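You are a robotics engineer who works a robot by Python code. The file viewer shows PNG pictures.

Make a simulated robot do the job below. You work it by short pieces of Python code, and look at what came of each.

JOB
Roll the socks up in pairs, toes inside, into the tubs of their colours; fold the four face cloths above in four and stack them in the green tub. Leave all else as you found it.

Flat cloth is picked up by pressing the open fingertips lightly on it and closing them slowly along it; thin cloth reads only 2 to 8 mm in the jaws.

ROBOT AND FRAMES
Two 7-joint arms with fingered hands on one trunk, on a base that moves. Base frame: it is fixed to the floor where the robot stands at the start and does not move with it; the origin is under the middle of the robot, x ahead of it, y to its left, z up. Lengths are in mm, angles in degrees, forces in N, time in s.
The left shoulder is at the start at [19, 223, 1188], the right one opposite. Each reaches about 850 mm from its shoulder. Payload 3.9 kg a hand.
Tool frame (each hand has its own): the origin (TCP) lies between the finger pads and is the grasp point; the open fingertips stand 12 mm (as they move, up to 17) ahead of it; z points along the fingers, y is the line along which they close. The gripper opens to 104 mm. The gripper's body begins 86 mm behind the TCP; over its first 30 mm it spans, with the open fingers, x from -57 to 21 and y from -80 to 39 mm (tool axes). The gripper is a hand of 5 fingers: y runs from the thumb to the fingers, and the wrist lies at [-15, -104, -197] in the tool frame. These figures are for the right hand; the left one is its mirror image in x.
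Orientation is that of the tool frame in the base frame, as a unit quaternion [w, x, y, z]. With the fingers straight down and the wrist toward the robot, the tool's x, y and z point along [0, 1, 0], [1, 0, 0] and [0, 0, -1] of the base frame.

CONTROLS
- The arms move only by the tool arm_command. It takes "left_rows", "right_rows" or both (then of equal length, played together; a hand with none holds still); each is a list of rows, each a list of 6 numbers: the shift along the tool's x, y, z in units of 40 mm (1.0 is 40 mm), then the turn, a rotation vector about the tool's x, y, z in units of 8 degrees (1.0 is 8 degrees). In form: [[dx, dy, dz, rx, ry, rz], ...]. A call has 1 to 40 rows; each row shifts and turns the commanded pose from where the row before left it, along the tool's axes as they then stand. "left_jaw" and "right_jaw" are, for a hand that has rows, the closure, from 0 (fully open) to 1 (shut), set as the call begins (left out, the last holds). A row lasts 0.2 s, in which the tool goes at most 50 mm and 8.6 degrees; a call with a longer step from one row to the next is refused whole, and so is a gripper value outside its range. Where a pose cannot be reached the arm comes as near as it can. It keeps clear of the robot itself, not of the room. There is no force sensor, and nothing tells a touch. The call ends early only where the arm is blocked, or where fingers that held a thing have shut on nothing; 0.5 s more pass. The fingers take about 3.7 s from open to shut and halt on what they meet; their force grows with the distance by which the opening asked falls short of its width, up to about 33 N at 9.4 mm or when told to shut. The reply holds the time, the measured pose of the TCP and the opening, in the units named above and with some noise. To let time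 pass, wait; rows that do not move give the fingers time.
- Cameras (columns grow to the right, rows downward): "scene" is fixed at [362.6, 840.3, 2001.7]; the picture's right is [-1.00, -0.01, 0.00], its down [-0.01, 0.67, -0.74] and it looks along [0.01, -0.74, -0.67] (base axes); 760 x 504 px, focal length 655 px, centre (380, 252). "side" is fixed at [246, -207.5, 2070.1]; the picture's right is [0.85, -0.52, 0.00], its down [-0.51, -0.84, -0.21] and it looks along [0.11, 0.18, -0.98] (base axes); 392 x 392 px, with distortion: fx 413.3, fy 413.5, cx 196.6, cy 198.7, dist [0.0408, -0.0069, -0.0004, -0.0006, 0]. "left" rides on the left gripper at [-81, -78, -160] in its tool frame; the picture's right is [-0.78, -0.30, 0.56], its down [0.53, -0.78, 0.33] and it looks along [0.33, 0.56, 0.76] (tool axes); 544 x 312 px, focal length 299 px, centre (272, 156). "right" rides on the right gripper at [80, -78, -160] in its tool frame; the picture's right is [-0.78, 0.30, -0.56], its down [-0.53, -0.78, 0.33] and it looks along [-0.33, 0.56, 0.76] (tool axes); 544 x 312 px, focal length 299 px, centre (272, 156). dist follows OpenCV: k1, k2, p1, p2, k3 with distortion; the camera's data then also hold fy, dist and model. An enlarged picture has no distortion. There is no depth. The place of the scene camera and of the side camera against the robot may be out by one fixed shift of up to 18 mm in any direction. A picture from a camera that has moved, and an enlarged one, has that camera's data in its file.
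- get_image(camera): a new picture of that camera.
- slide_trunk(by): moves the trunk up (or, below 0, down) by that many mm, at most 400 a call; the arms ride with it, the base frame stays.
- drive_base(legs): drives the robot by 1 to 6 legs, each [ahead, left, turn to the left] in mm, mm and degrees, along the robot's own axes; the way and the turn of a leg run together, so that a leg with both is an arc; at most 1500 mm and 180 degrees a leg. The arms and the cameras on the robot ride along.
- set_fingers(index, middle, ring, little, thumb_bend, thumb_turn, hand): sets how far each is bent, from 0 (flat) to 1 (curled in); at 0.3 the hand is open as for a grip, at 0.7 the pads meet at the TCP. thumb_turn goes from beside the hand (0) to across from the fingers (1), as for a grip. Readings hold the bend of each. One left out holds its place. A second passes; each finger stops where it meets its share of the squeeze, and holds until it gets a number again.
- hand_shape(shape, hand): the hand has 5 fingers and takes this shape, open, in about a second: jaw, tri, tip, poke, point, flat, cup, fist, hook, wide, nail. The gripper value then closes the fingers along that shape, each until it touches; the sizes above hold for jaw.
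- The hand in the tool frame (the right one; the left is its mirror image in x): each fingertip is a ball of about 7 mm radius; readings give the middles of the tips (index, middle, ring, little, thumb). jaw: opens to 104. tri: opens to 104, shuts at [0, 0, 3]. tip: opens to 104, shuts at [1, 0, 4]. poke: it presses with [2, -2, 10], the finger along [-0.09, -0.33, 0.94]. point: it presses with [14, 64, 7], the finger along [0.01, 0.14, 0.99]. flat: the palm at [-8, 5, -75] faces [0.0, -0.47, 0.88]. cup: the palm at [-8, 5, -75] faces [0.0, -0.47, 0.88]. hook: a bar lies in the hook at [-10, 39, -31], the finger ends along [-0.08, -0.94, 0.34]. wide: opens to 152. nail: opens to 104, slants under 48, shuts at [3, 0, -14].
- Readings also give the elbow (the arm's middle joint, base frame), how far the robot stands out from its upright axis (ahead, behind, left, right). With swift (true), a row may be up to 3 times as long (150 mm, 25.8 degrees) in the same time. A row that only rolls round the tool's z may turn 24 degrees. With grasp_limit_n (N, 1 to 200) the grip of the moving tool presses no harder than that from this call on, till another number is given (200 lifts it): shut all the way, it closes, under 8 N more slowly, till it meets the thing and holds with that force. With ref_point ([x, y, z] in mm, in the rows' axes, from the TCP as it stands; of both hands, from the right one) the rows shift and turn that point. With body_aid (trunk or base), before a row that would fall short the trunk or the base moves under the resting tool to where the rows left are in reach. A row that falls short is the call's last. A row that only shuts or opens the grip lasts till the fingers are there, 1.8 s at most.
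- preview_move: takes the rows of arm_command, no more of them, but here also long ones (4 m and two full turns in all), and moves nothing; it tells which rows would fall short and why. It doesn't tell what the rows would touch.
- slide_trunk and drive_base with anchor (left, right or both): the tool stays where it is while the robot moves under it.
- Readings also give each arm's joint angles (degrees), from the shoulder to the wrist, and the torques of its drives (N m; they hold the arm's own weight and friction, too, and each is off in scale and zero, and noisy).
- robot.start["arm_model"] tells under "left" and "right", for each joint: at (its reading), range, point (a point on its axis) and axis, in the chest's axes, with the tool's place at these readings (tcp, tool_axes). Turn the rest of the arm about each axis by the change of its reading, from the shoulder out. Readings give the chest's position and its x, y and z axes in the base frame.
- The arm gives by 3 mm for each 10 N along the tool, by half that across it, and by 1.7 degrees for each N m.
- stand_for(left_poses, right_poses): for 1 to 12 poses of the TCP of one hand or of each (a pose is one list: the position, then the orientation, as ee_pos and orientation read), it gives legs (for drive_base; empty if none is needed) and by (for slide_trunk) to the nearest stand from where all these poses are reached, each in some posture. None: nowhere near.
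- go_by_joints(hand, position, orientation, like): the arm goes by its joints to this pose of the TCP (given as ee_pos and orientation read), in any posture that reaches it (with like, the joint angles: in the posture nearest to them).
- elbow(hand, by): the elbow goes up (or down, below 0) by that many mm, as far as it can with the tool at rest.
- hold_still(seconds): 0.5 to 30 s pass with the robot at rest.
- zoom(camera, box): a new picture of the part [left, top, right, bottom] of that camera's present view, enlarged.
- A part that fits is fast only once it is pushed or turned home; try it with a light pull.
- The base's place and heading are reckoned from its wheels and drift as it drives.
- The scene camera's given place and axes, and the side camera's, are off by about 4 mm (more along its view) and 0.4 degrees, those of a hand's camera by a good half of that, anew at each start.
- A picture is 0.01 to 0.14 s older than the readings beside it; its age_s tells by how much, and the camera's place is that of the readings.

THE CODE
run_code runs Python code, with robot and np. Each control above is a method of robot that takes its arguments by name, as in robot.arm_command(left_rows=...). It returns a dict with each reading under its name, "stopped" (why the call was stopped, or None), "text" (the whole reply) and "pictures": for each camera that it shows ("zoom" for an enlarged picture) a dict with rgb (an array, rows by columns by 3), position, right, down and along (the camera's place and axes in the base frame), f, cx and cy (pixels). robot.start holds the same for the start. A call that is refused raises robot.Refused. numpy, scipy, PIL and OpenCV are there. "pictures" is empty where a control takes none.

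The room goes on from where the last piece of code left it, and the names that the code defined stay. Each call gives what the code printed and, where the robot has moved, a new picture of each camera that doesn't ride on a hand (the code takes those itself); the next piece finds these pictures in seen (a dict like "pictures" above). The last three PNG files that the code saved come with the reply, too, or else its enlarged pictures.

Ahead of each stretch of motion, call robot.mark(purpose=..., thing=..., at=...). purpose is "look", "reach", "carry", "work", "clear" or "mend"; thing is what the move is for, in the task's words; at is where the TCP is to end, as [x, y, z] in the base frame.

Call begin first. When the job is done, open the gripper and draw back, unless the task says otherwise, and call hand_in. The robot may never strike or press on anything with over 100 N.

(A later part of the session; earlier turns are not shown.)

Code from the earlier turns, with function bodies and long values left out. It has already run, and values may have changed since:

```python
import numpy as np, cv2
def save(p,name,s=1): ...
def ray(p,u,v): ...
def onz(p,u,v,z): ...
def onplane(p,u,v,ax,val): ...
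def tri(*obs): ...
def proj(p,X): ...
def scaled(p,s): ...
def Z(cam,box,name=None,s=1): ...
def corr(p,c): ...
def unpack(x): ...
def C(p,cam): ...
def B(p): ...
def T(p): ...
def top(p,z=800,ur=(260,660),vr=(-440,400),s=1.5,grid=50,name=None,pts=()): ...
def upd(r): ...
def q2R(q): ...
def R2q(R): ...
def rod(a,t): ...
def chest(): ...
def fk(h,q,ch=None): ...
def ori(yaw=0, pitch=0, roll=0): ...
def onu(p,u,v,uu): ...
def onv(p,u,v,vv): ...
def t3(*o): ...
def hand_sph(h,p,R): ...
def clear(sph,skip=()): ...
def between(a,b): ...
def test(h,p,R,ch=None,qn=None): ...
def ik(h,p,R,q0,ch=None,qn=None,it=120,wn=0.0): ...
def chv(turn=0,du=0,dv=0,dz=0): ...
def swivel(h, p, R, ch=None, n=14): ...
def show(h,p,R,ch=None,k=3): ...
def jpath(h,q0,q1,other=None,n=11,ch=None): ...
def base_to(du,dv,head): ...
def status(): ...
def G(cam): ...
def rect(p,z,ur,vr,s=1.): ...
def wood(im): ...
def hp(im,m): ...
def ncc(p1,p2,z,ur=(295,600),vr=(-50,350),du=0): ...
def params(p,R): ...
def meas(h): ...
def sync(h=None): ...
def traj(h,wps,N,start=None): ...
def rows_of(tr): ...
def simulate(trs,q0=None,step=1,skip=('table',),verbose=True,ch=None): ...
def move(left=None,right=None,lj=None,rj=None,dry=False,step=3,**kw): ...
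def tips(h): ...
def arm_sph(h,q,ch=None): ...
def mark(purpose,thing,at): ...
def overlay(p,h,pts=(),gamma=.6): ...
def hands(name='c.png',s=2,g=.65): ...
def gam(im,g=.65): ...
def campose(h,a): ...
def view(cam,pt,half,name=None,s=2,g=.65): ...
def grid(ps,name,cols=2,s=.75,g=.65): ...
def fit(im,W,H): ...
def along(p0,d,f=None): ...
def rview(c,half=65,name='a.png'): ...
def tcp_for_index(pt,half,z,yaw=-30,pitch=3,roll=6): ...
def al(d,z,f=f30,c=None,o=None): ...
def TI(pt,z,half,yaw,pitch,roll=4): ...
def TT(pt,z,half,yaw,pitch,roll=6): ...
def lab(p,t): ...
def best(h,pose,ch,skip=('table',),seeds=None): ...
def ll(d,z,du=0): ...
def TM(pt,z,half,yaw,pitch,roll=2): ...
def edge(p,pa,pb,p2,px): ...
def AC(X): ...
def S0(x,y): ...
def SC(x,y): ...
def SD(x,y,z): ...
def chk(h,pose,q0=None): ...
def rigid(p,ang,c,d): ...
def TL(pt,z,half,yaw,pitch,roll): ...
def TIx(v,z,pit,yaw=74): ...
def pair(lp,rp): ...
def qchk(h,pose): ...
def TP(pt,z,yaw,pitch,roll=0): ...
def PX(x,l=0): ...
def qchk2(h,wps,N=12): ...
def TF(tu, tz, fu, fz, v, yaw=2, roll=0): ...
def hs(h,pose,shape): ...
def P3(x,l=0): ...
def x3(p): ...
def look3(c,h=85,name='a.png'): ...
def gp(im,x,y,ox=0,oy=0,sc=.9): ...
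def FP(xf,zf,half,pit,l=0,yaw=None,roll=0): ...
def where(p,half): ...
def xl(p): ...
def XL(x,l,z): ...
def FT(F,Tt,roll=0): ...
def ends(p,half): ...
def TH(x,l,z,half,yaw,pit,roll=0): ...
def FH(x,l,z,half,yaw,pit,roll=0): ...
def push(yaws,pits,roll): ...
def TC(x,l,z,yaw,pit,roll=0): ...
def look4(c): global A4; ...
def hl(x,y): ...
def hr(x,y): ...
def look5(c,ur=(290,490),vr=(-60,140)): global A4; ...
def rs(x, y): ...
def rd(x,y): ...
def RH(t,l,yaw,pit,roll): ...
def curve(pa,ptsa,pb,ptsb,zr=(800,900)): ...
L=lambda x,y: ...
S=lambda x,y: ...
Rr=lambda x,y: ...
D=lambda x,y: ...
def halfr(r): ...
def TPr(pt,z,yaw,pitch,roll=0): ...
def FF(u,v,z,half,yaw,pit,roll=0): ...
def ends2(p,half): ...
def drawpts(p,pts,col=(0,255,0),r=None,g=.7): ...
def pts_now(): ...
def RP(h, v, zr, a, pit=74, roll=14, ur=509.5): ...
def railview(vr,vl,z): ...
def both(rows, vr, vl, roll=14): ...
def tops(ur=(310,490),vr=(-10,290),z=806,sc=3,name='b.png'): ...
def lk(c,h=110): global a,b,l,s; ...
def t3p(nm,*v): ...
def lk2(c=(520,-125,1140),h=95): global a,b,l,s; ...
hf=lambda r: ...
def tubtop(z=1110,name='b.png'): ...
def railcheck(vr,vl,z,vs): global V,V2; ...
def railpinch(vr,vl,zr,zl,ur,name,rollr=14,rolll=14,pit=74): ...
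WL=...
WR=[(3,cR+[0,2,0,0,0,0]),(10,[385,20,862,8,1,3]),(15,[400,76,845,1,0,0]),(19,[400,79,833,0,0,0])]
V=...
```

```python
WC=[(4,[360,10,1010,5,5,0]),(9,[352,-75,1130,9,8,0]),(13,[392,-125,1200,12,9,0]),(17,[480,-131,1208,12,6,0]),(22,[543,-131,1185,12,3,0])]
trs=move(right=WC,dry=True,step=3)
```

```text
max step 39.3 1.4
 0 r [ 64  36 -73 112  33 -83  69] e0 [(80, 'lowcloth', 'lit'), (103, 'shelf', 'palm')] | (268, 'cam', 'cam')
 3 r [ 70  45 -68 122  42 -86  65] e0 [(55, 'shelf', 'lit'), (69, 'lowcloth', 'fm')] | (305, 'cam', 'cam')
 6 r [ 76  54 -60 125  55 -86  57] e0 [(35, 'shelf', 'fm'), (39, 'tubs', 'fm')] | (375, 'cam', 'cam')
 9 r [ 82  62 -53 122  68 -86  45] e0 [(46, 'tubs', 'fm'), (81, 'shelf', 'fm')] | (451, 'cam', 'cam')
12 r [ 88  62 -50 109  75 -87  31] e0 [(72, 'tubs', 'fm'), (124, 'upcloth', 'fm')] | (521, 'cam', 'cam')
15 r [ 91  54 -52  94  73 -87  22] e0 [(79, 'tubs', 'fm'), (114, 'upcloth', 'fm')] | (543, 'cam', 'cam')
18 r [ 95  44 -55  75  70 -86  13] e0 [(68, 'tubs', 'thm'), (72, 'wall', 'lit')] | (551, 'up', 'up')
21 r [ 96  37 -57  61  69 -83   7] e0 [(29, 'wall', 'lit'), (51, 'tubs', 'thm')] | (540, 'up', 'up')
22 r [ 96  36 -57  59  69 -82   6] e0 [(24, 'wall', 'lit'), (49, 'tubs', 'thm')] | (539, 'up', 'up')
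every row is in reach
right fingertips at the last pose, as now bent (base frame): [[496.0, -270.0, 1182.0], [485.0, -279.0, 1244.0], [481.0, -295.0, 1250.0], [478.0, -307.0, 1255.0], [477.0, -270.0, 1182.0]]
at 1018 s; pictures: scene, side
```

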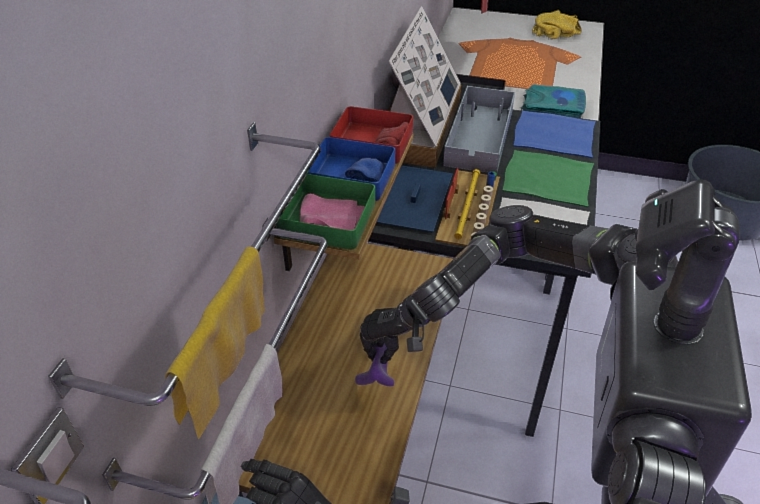

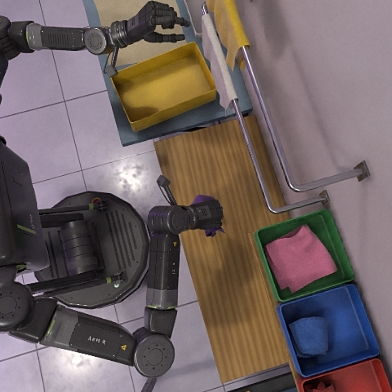

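```python
r=move(right=WC)
print(np.round(tips('right')[[0,4]],1))
V=[view('scene',(545,-131,1160),80,s=1),view('side',(545,-131,1150),100,s=1),view('right',(545,-125,1150),80,s=1),view('left',(545,-131,1170),100,s=1)]
grid(V,'a.png',cols=2,s=.9);a,s,l,b=V[0],V[1],V[3],V[2]
```

```text
right at [ 5.4460e+02 -1.3220e+02  1.1854e+03  1.2000e+01  3.0000e+00 -2.0000e-01] off [ 1.6 -1.2  0.4 -0.   0.  -0.2] gap 2.2 elb [ 183. -237. 1221.]
[[ 550.4 -130.2 1181.9]
 [ 532.6 -134.  1181.7]]
at 1023 s; pictures: scene, side, a.png
```

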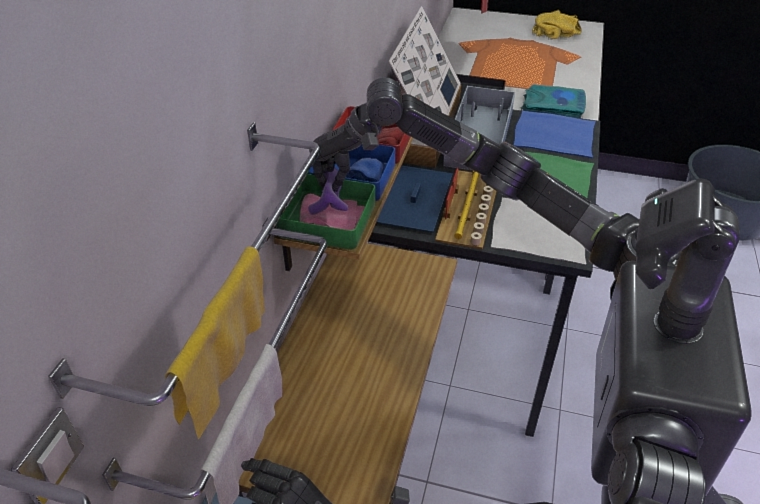

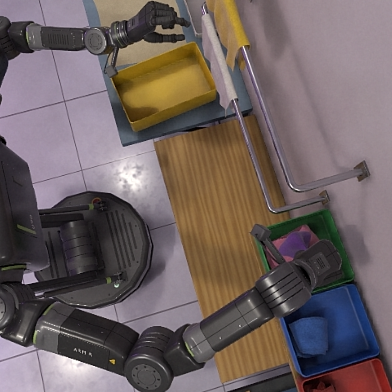

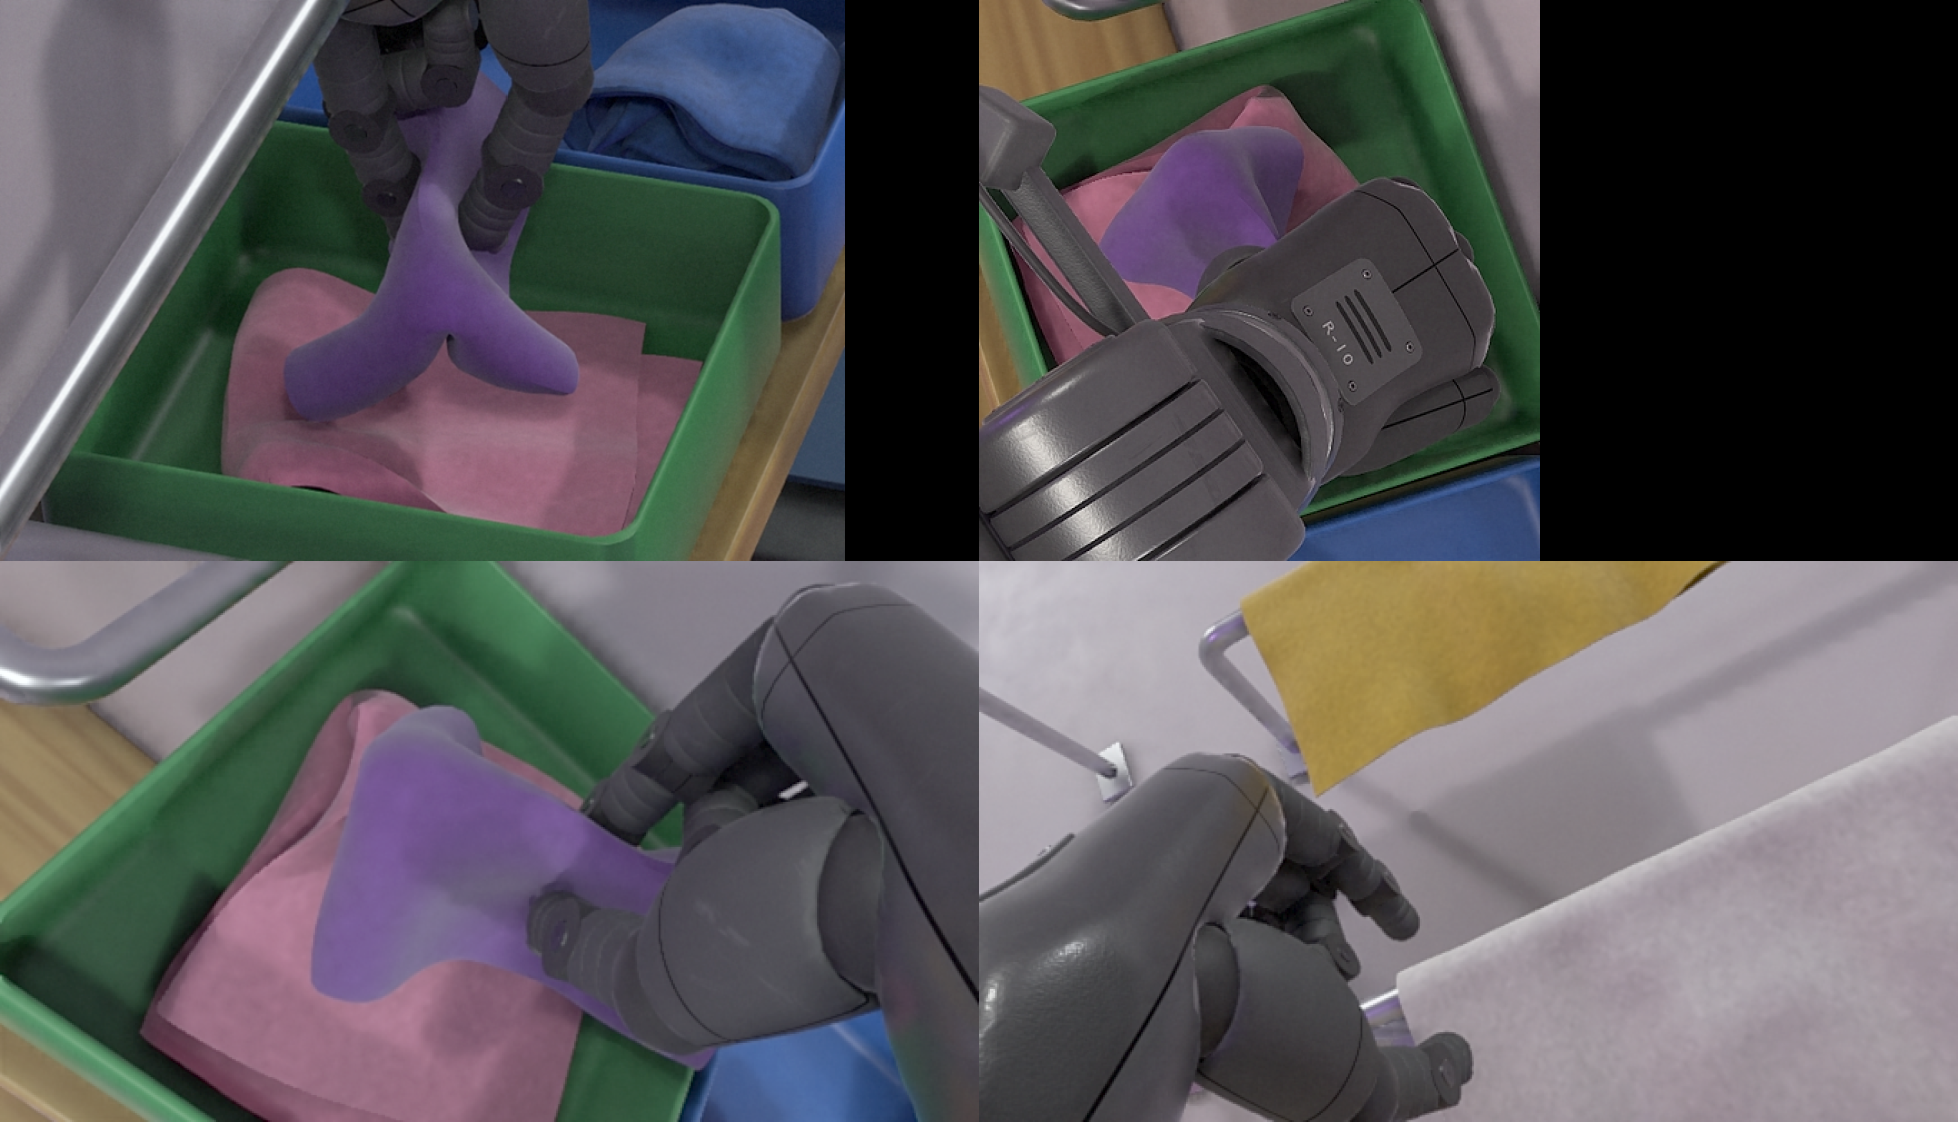

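```python
mark('carry','purple face cloth',[545,-125,1122])
r=move(right=[(4,[545,-126,1152,10,2,0]),(9,[545,-125,1134,10,1.5,0])])
V=[view('scene',(545,-125,1130),70,s=1),view('side',(545,-125,1130),90,s=1),view('right',(545,-125,1125),70,s=1)]
grid(V,'a.png',cols=2,s=.9)
```

```text
right at [ 5.4660e+02 -1.2590e+02  1.1345e+03  1.0200e+01  1.6000e+00 -3.0000e-01] off [ 1.6 -0.9  0.5  0.2  0.1 -0.3] gap 2.2 elb [ 180. -244. 1198.]
at 1025 s; pictures: scene, side, a.png
```

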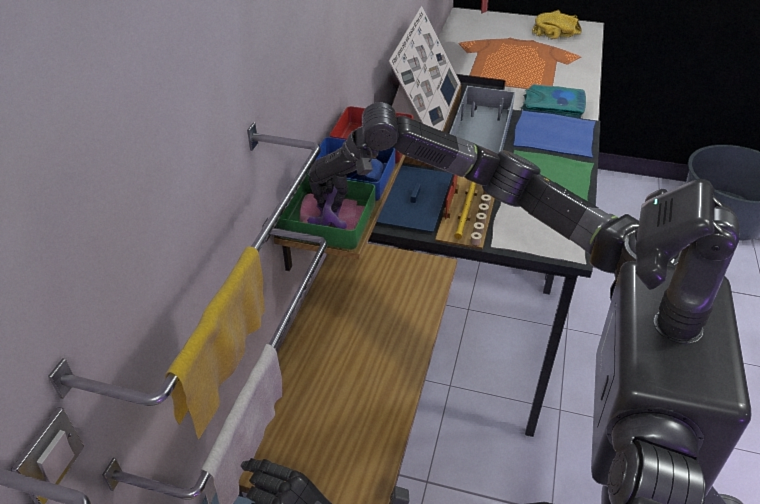

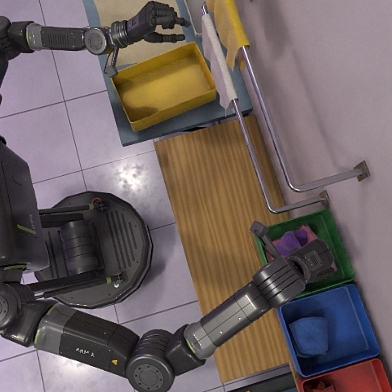

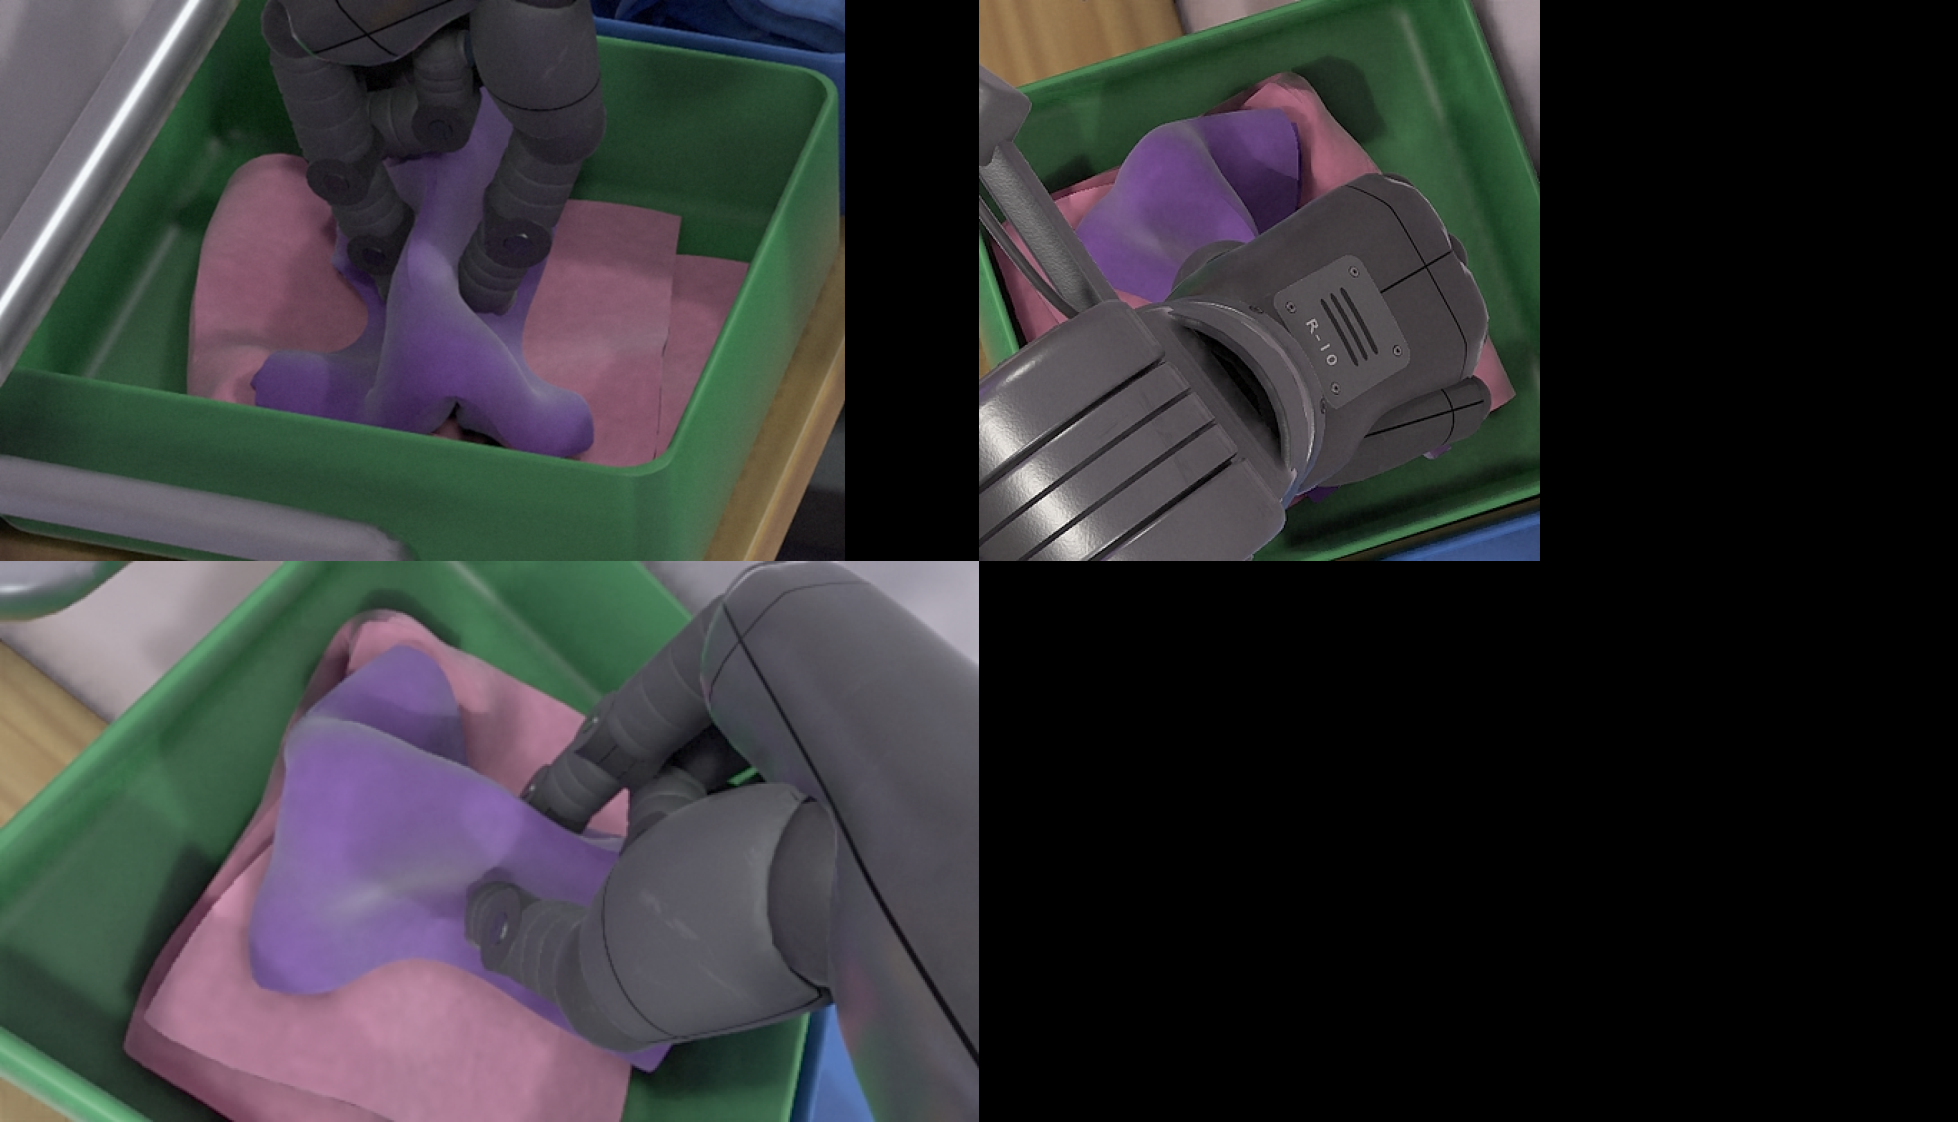

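```python
r=move(right=[(5,[545,-125,1120,10,1,0])])
print(np.round(tips('right')[[0,4]],1))
V=[view('scene',(545,-125,1130),70,s=1),view('side',(545,-125,1130),90,s=1),view('right',(545,-125,1125),70,s=1)]
grid(V,'a.png',cols=2,s=.9)
```

```text
right at [ 5.4580e+02 -1.2490e+02  1.1235e+03  9.8000e+00  1.3000e+00 -4.0000e-01] off [ 0.8  0.1  3.5 -0.2  0.3 -0.4] gap 2.2 elb [ 179. -245. 1192.]
[[ 551.6 -123.2 1119.8]
 [ 533.1 -126.6 1120.4]]
at 1027 s; pictures: scene, side, a.png
```

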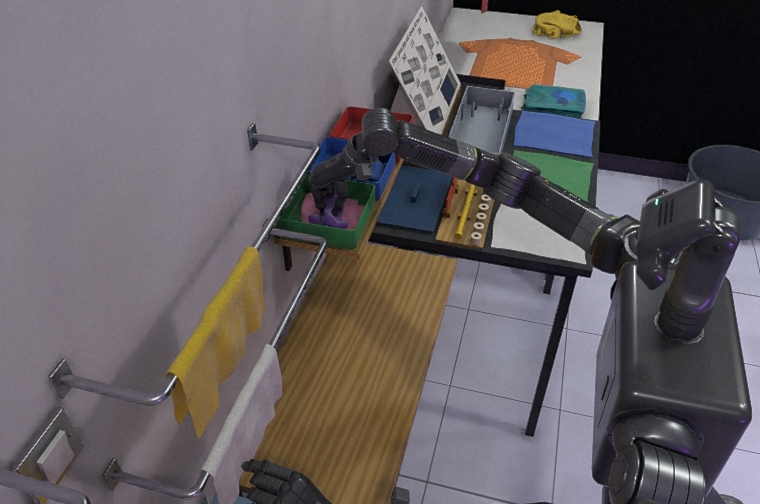

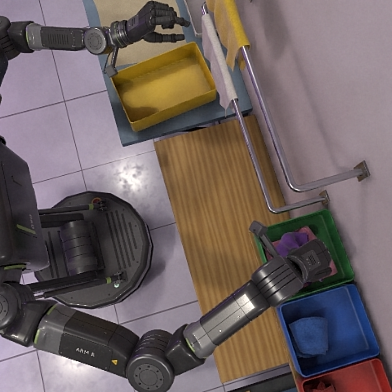

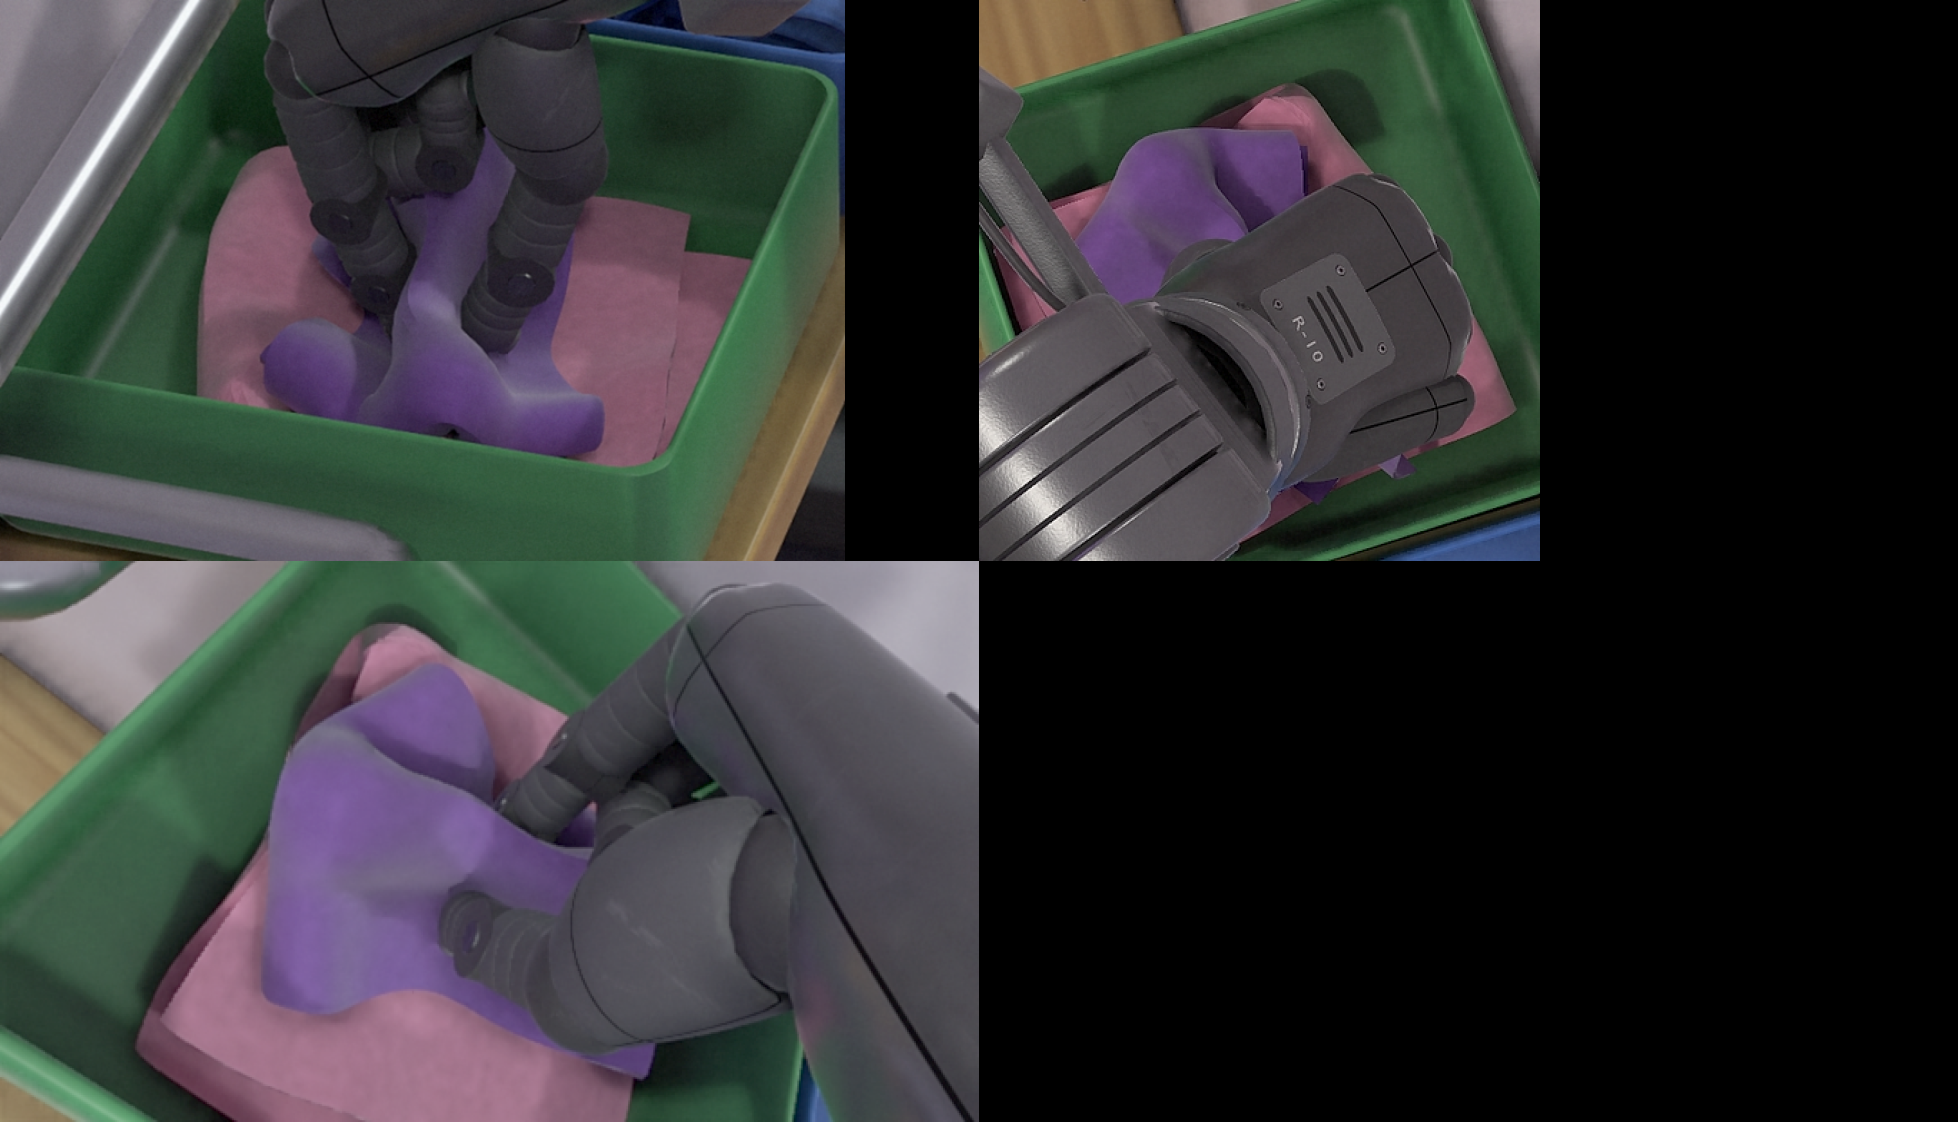

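```python
V=[view('scene',(556,-122,1120),34,s=1),view('right',(558,-115,1120),35,s=1)]
save(np.hstack([cv2.resize(gam(V[0]['rgb'],.5),(960,637)),cv2.resize(gam(V[1]['rgb'],.5),(1000,637))]),'a.png')
```

```text
at 1027 s; pictures: a.png
```

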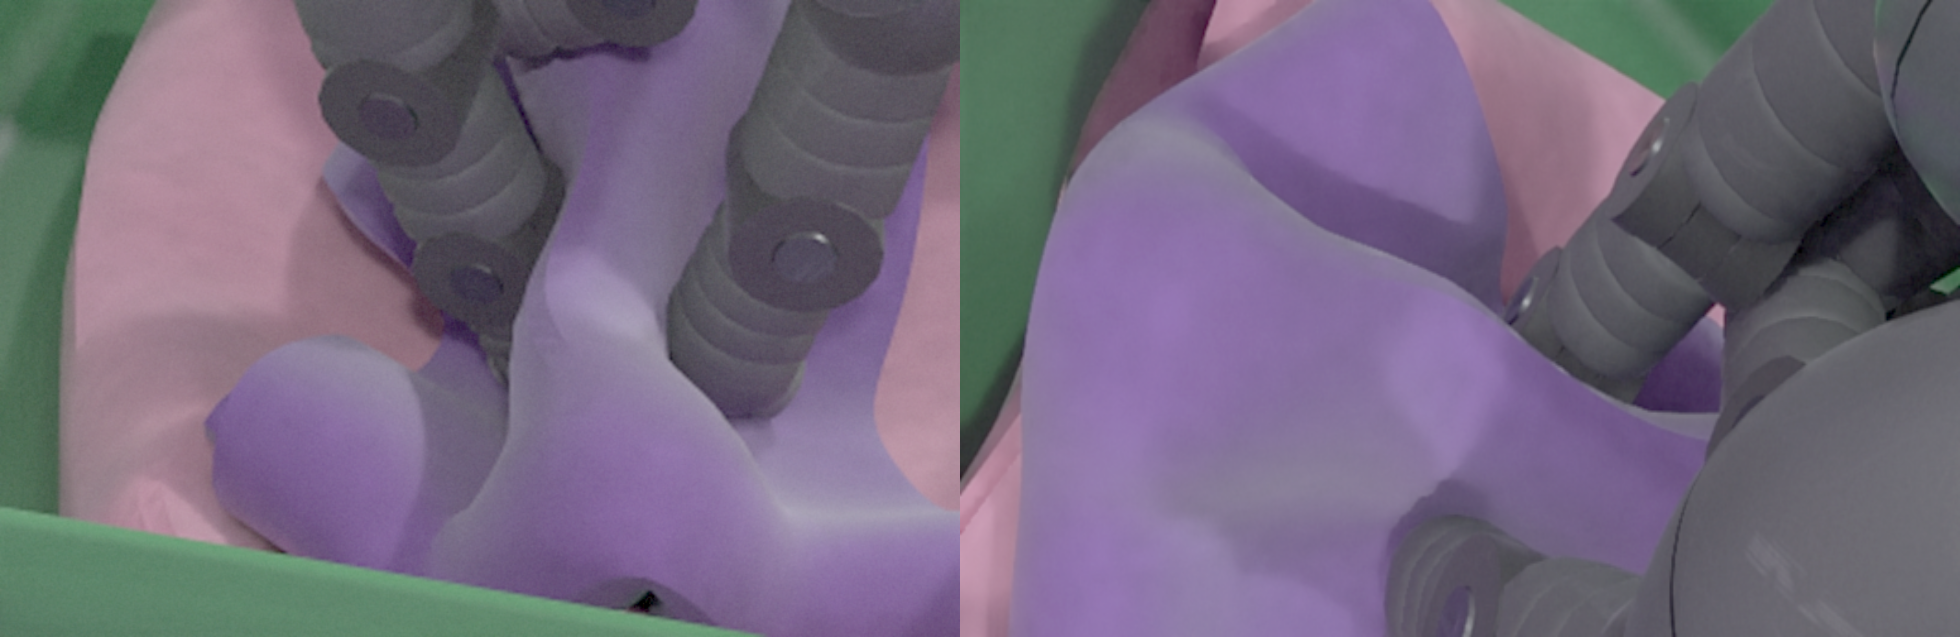

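```python
mark('clear','purple face cloth',[545,-125,1121])
r=move(right=[(2,[545,-125,1121,10,1,0]),(14,[545,-125,1120.5,10,1.5,0])],rj=0.32)
print(np.round(tips('right')[[0,4]],1))
V=[view('scene',(545,-125,1130),75,s=1),view('side',(545,-125,1130),95,s=1),view('right',(545,-125,1125),75,s=1)]
grid(V,'a.png',cols=2,s=.9)
```

```text
right at [ 5.4610e+02 -1.2570e+02  1.1202e+03  9.7000e+00  1.4000e+00 -3.0000e-01] off [ 1.1 -0.7 -0.3 -0.3 -0.1 -0.3] gap 75.6 elb [ 178. -247. 1190.]
[[ 588.7 -118.5 1117.2]
 [ 502.5 -133.5 1115.8]]
at 1031 s; pictures: scene, side, a.png
```

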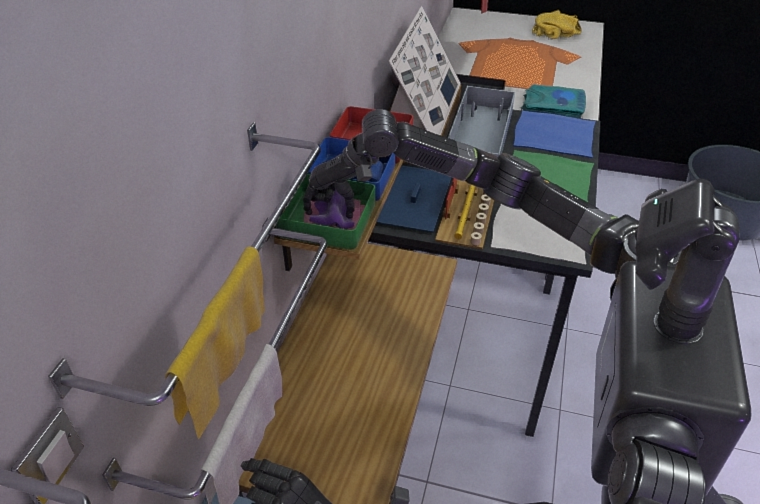

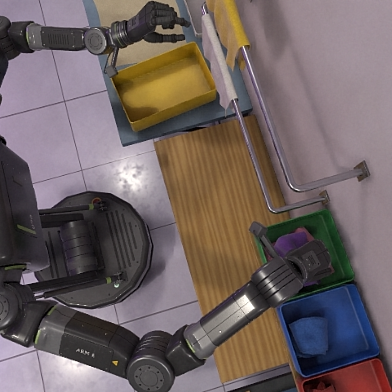

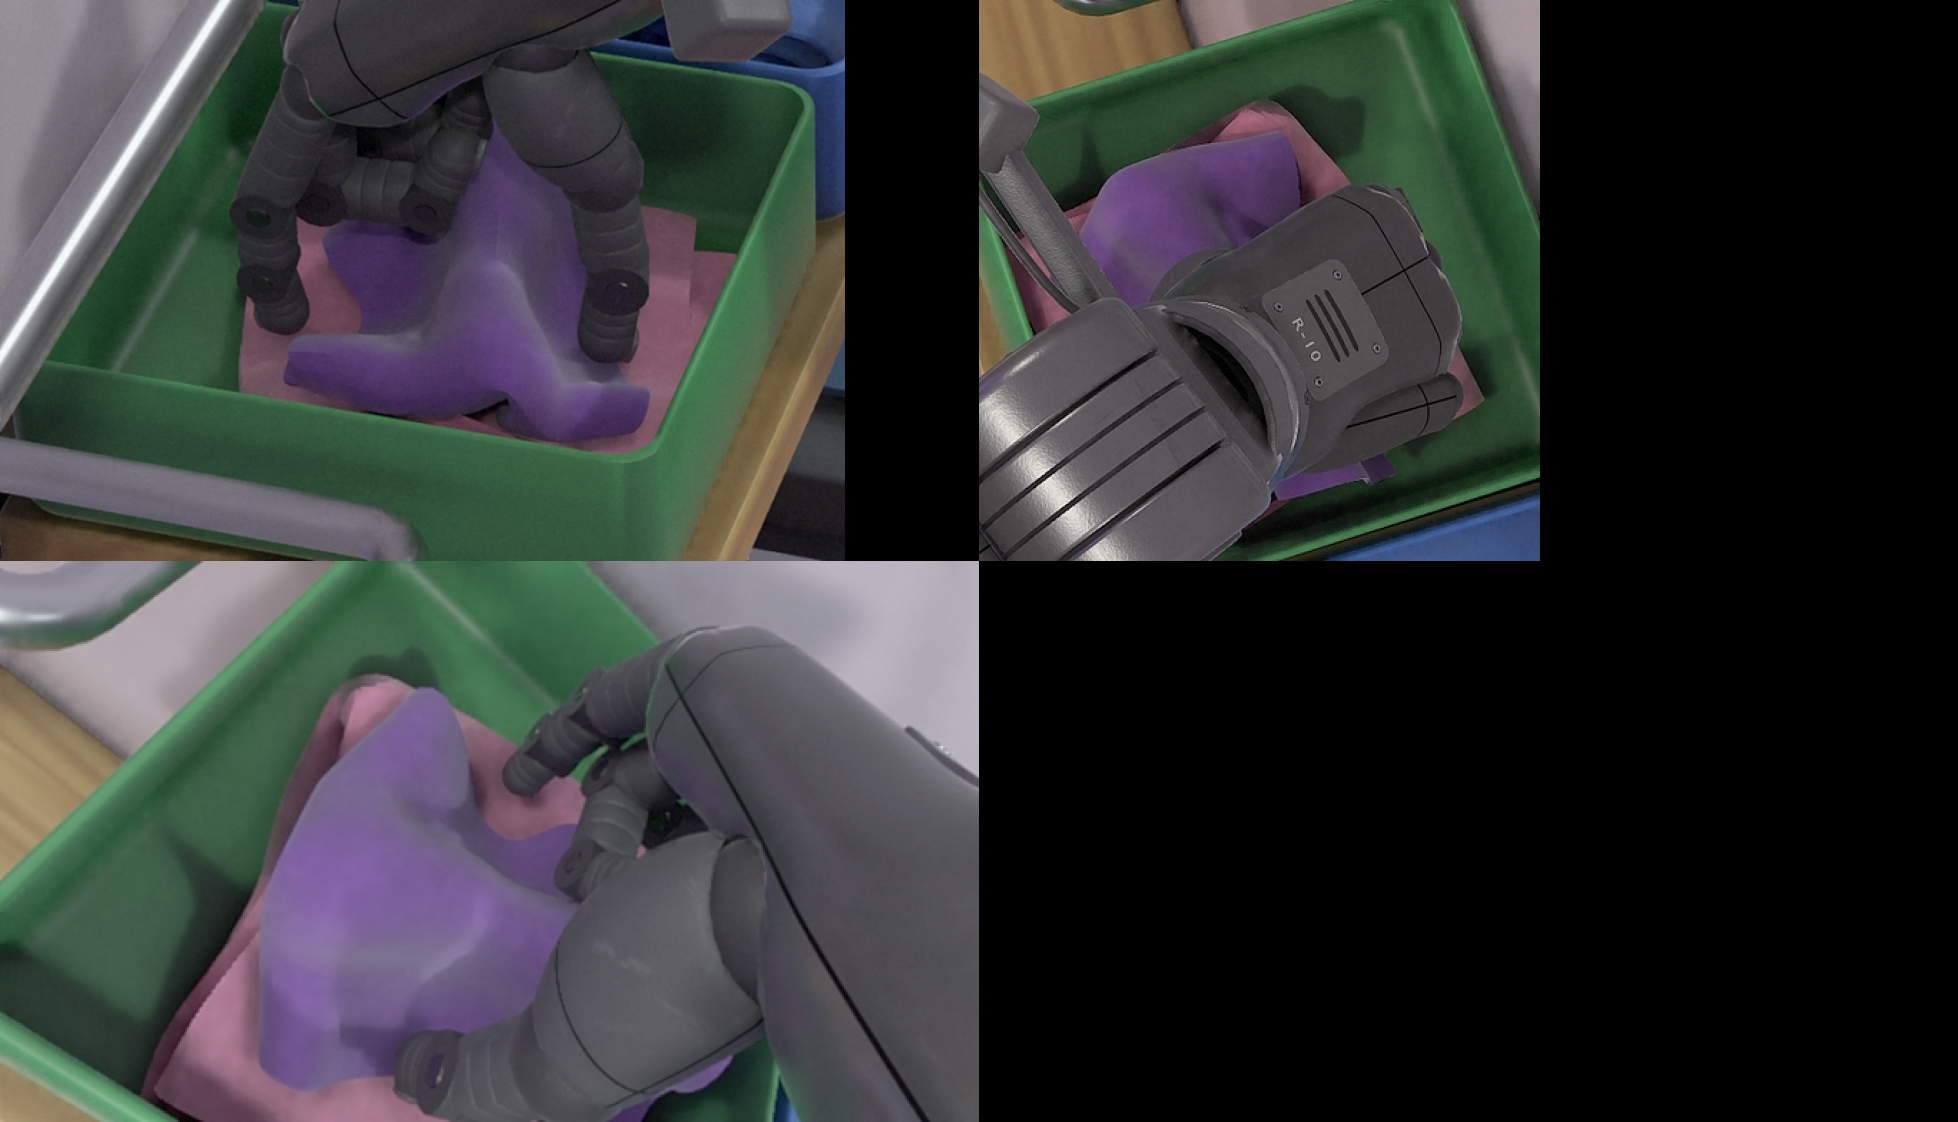

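```python
V=[view('scene',(540,-125,1125),60,s=1),view('side',(545,-125,1130),85,s=1),view('right',(540,-115,1120),60,s=1)]
a,s,b=V
def tb(p,z): return np.array(top(p,z=z,ur=(460,630),vr=(-210,-45),s=5,grid=10))
save(np.hstack([tb(a,1116),tb(b,1116)]),'a.png')
save(np.hstack([tb(s,1120)]),'b.png')
```

```text
at 1031 s; pictures: a.png, b.png
```

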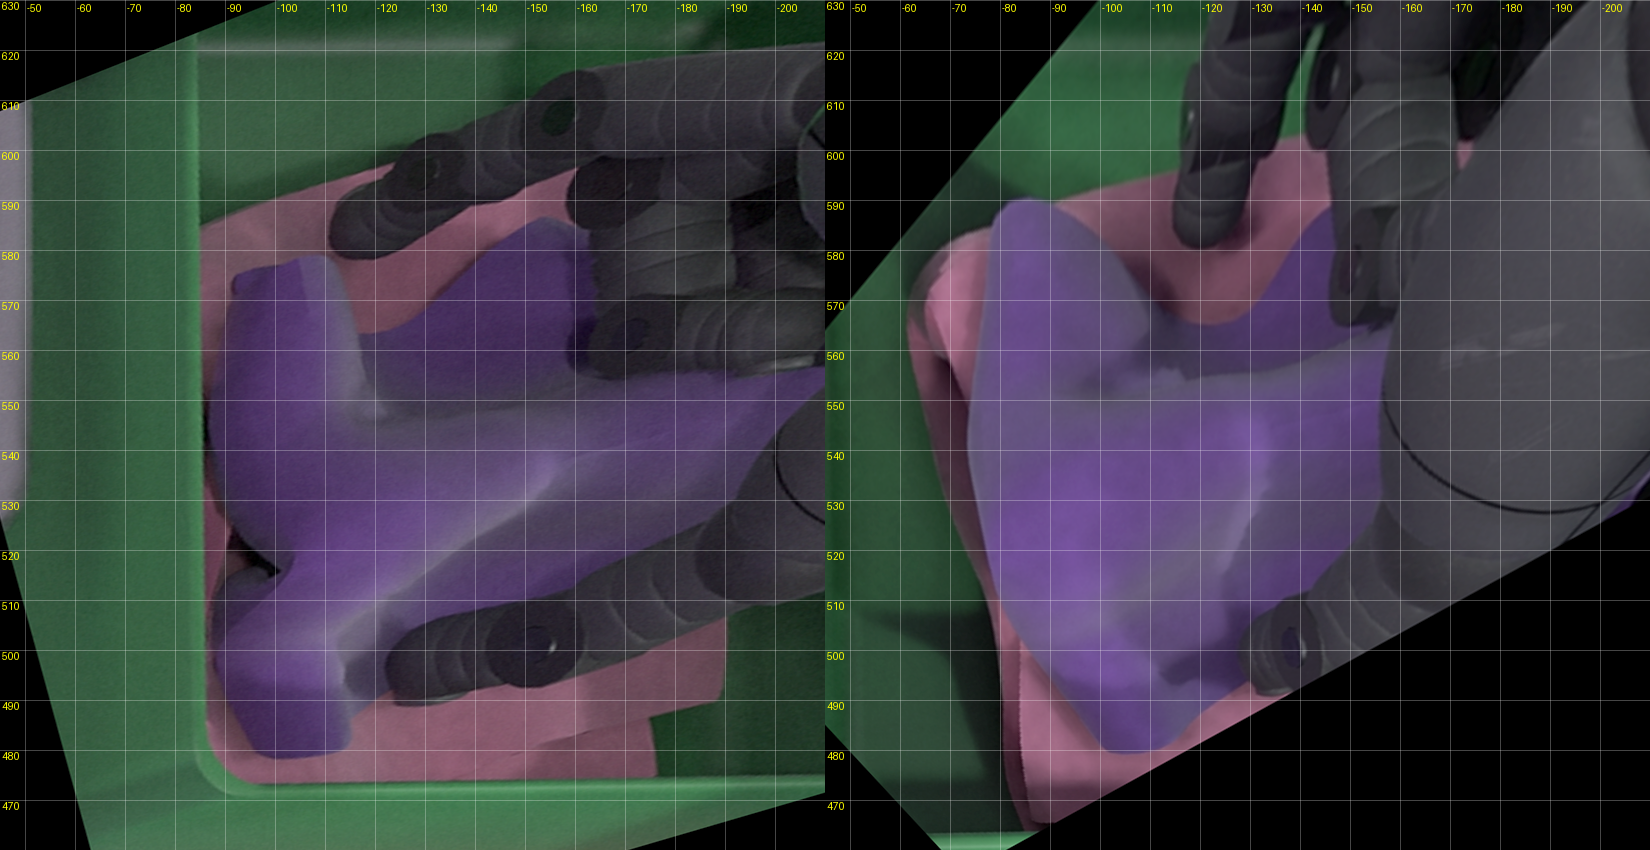

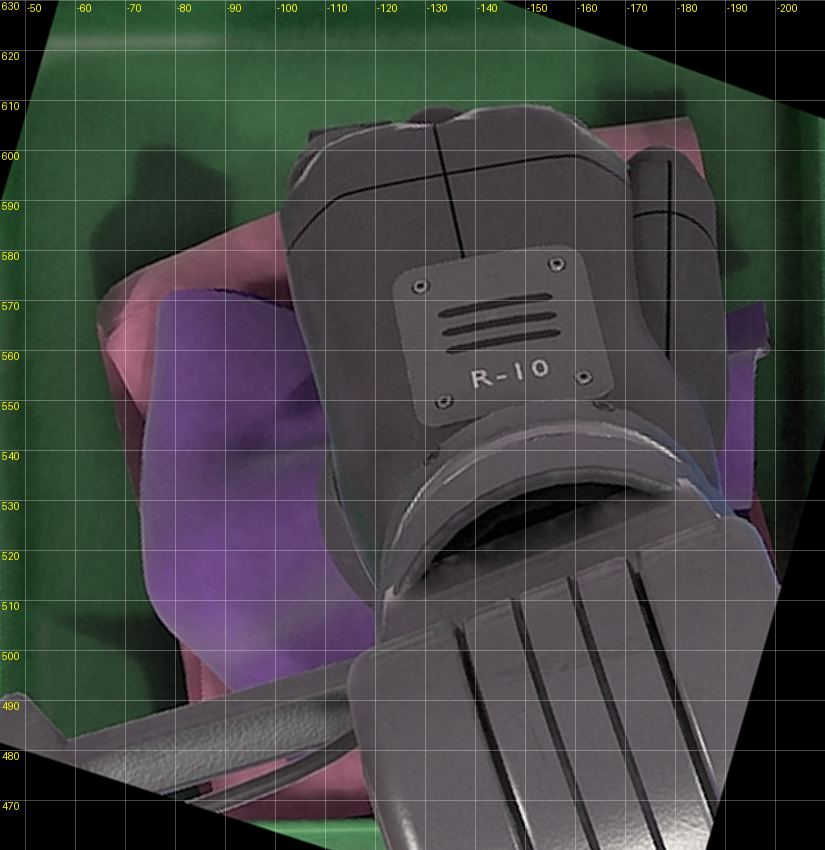

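```python
TH=(502,-133)
W=[(3,TT(TH,1118,41,10,12,0)),(8,TT(TH,1118,31,10,14,0)),(10,TT(TH,1117,28.5,10,10,0)),(13,TT(TH,1112.5,28.5,10,0,0))]
for w in W: print(np.round(w[1]),ends2(w[1],28.5))
trs=move(right=W,dry=True,step=4)
```

```text
[ 541. -126. 1130.   10.   12.    0.] [array([ 569., -121., 1132.]), array([ 514., -131., 1121.])]
[ 531. -128. 1129.   10.   14.    0.] [array([ 559., -123., 1132.]), array([ 504., -133., 1119.])]
[ 529. -128. 1125.   10.   10.    0.] [array([ 557., -123., 1127.]), array([ 502., -133., 1117.])]
[ 530. -128. 1116.   10.    0.    0.] [array([ 558., -123., 1112.]), array([ 502., -133., 1112.])]
max step 4.7 4.9
 0 r [ 89  39 -59  65  67 -78  12] e0 [(-11, 'tubs', 'thm'), (22, 'wall', 'lit')] | (529, 'fm', 'cam')
 4 r [ 84  46 -57  79  63 -69  18] e0 [(-11, 'tubs', 'thm'), (38, 'wall', 'lit')] | (524, 'cam', 'cam')
 8 r [ 83  48 -56  83  63 -68  20] e0 [(-11, 'tubs', 'thm'), (42, 'shelf', 'thm')] | (521, 'cam', 'cam')
12 r [ 88  42 -59  71  67 -78  14] e0 [(-11, 'tubs', 'thm'), (38, 'wall', 'lit')] | (530, 'cam', 'cam')
13 r [ 89  41 -59  68  68 -80  13] e0 [(-11, 'tubs', 'thm'), (36, 'wall', 'lit')] | (530, 'fm', 'cam')
every row is in reach
right fingertips at the last pose, as now bent (base frame): [[521.0, -269.0, 1112.0], [473.0, -273.0, 1163.0], [469.0, -289.0, 1171.0], [467.0, -300.0, 1178.0], [434.0, -261.0, 1113.0]]
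at 1031 s; pictures: scene, side
```

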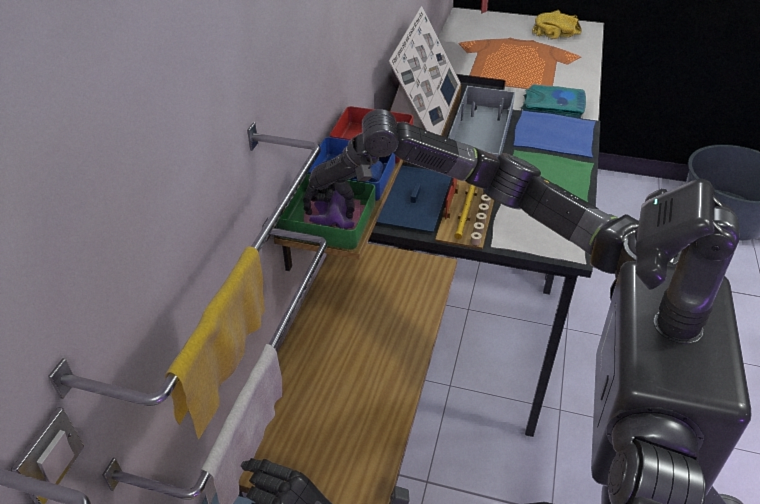

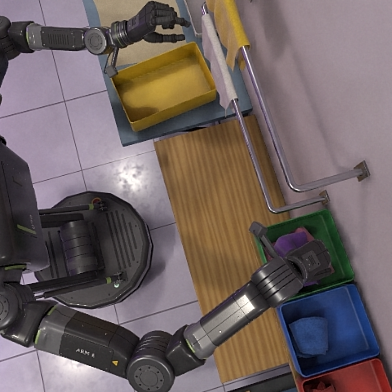

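```python
mark('mend','purple face cloth',W[-1][1])
r=move(right=W,rj=0.585)
print(np.round(tips('right')[[0,4]],1))
V=[view('scene',(545,-125,1130),75,s=1),view('side',(545,-125,1130),95,s=1),view('right',(545,-125,1125),75,s=1)]
grid(V,'a.png',cols=2,s=.9)
```

```text
right at [ 5.3040e+02 -1.2830e+02  1.1193e+03  9.9000e+00  0.0000e+00 -2.0000e-01] off [ 0.3 -0.3  3.6 -0.1  0.  -0.2] gap 41.5 elb [ 173. -256. 1187.]
[[ 558.  -123.1 1115.9]
 [ 501.5 -133.3 1116.8]]
at 1034 s; pictures: scene, side, a.png
```

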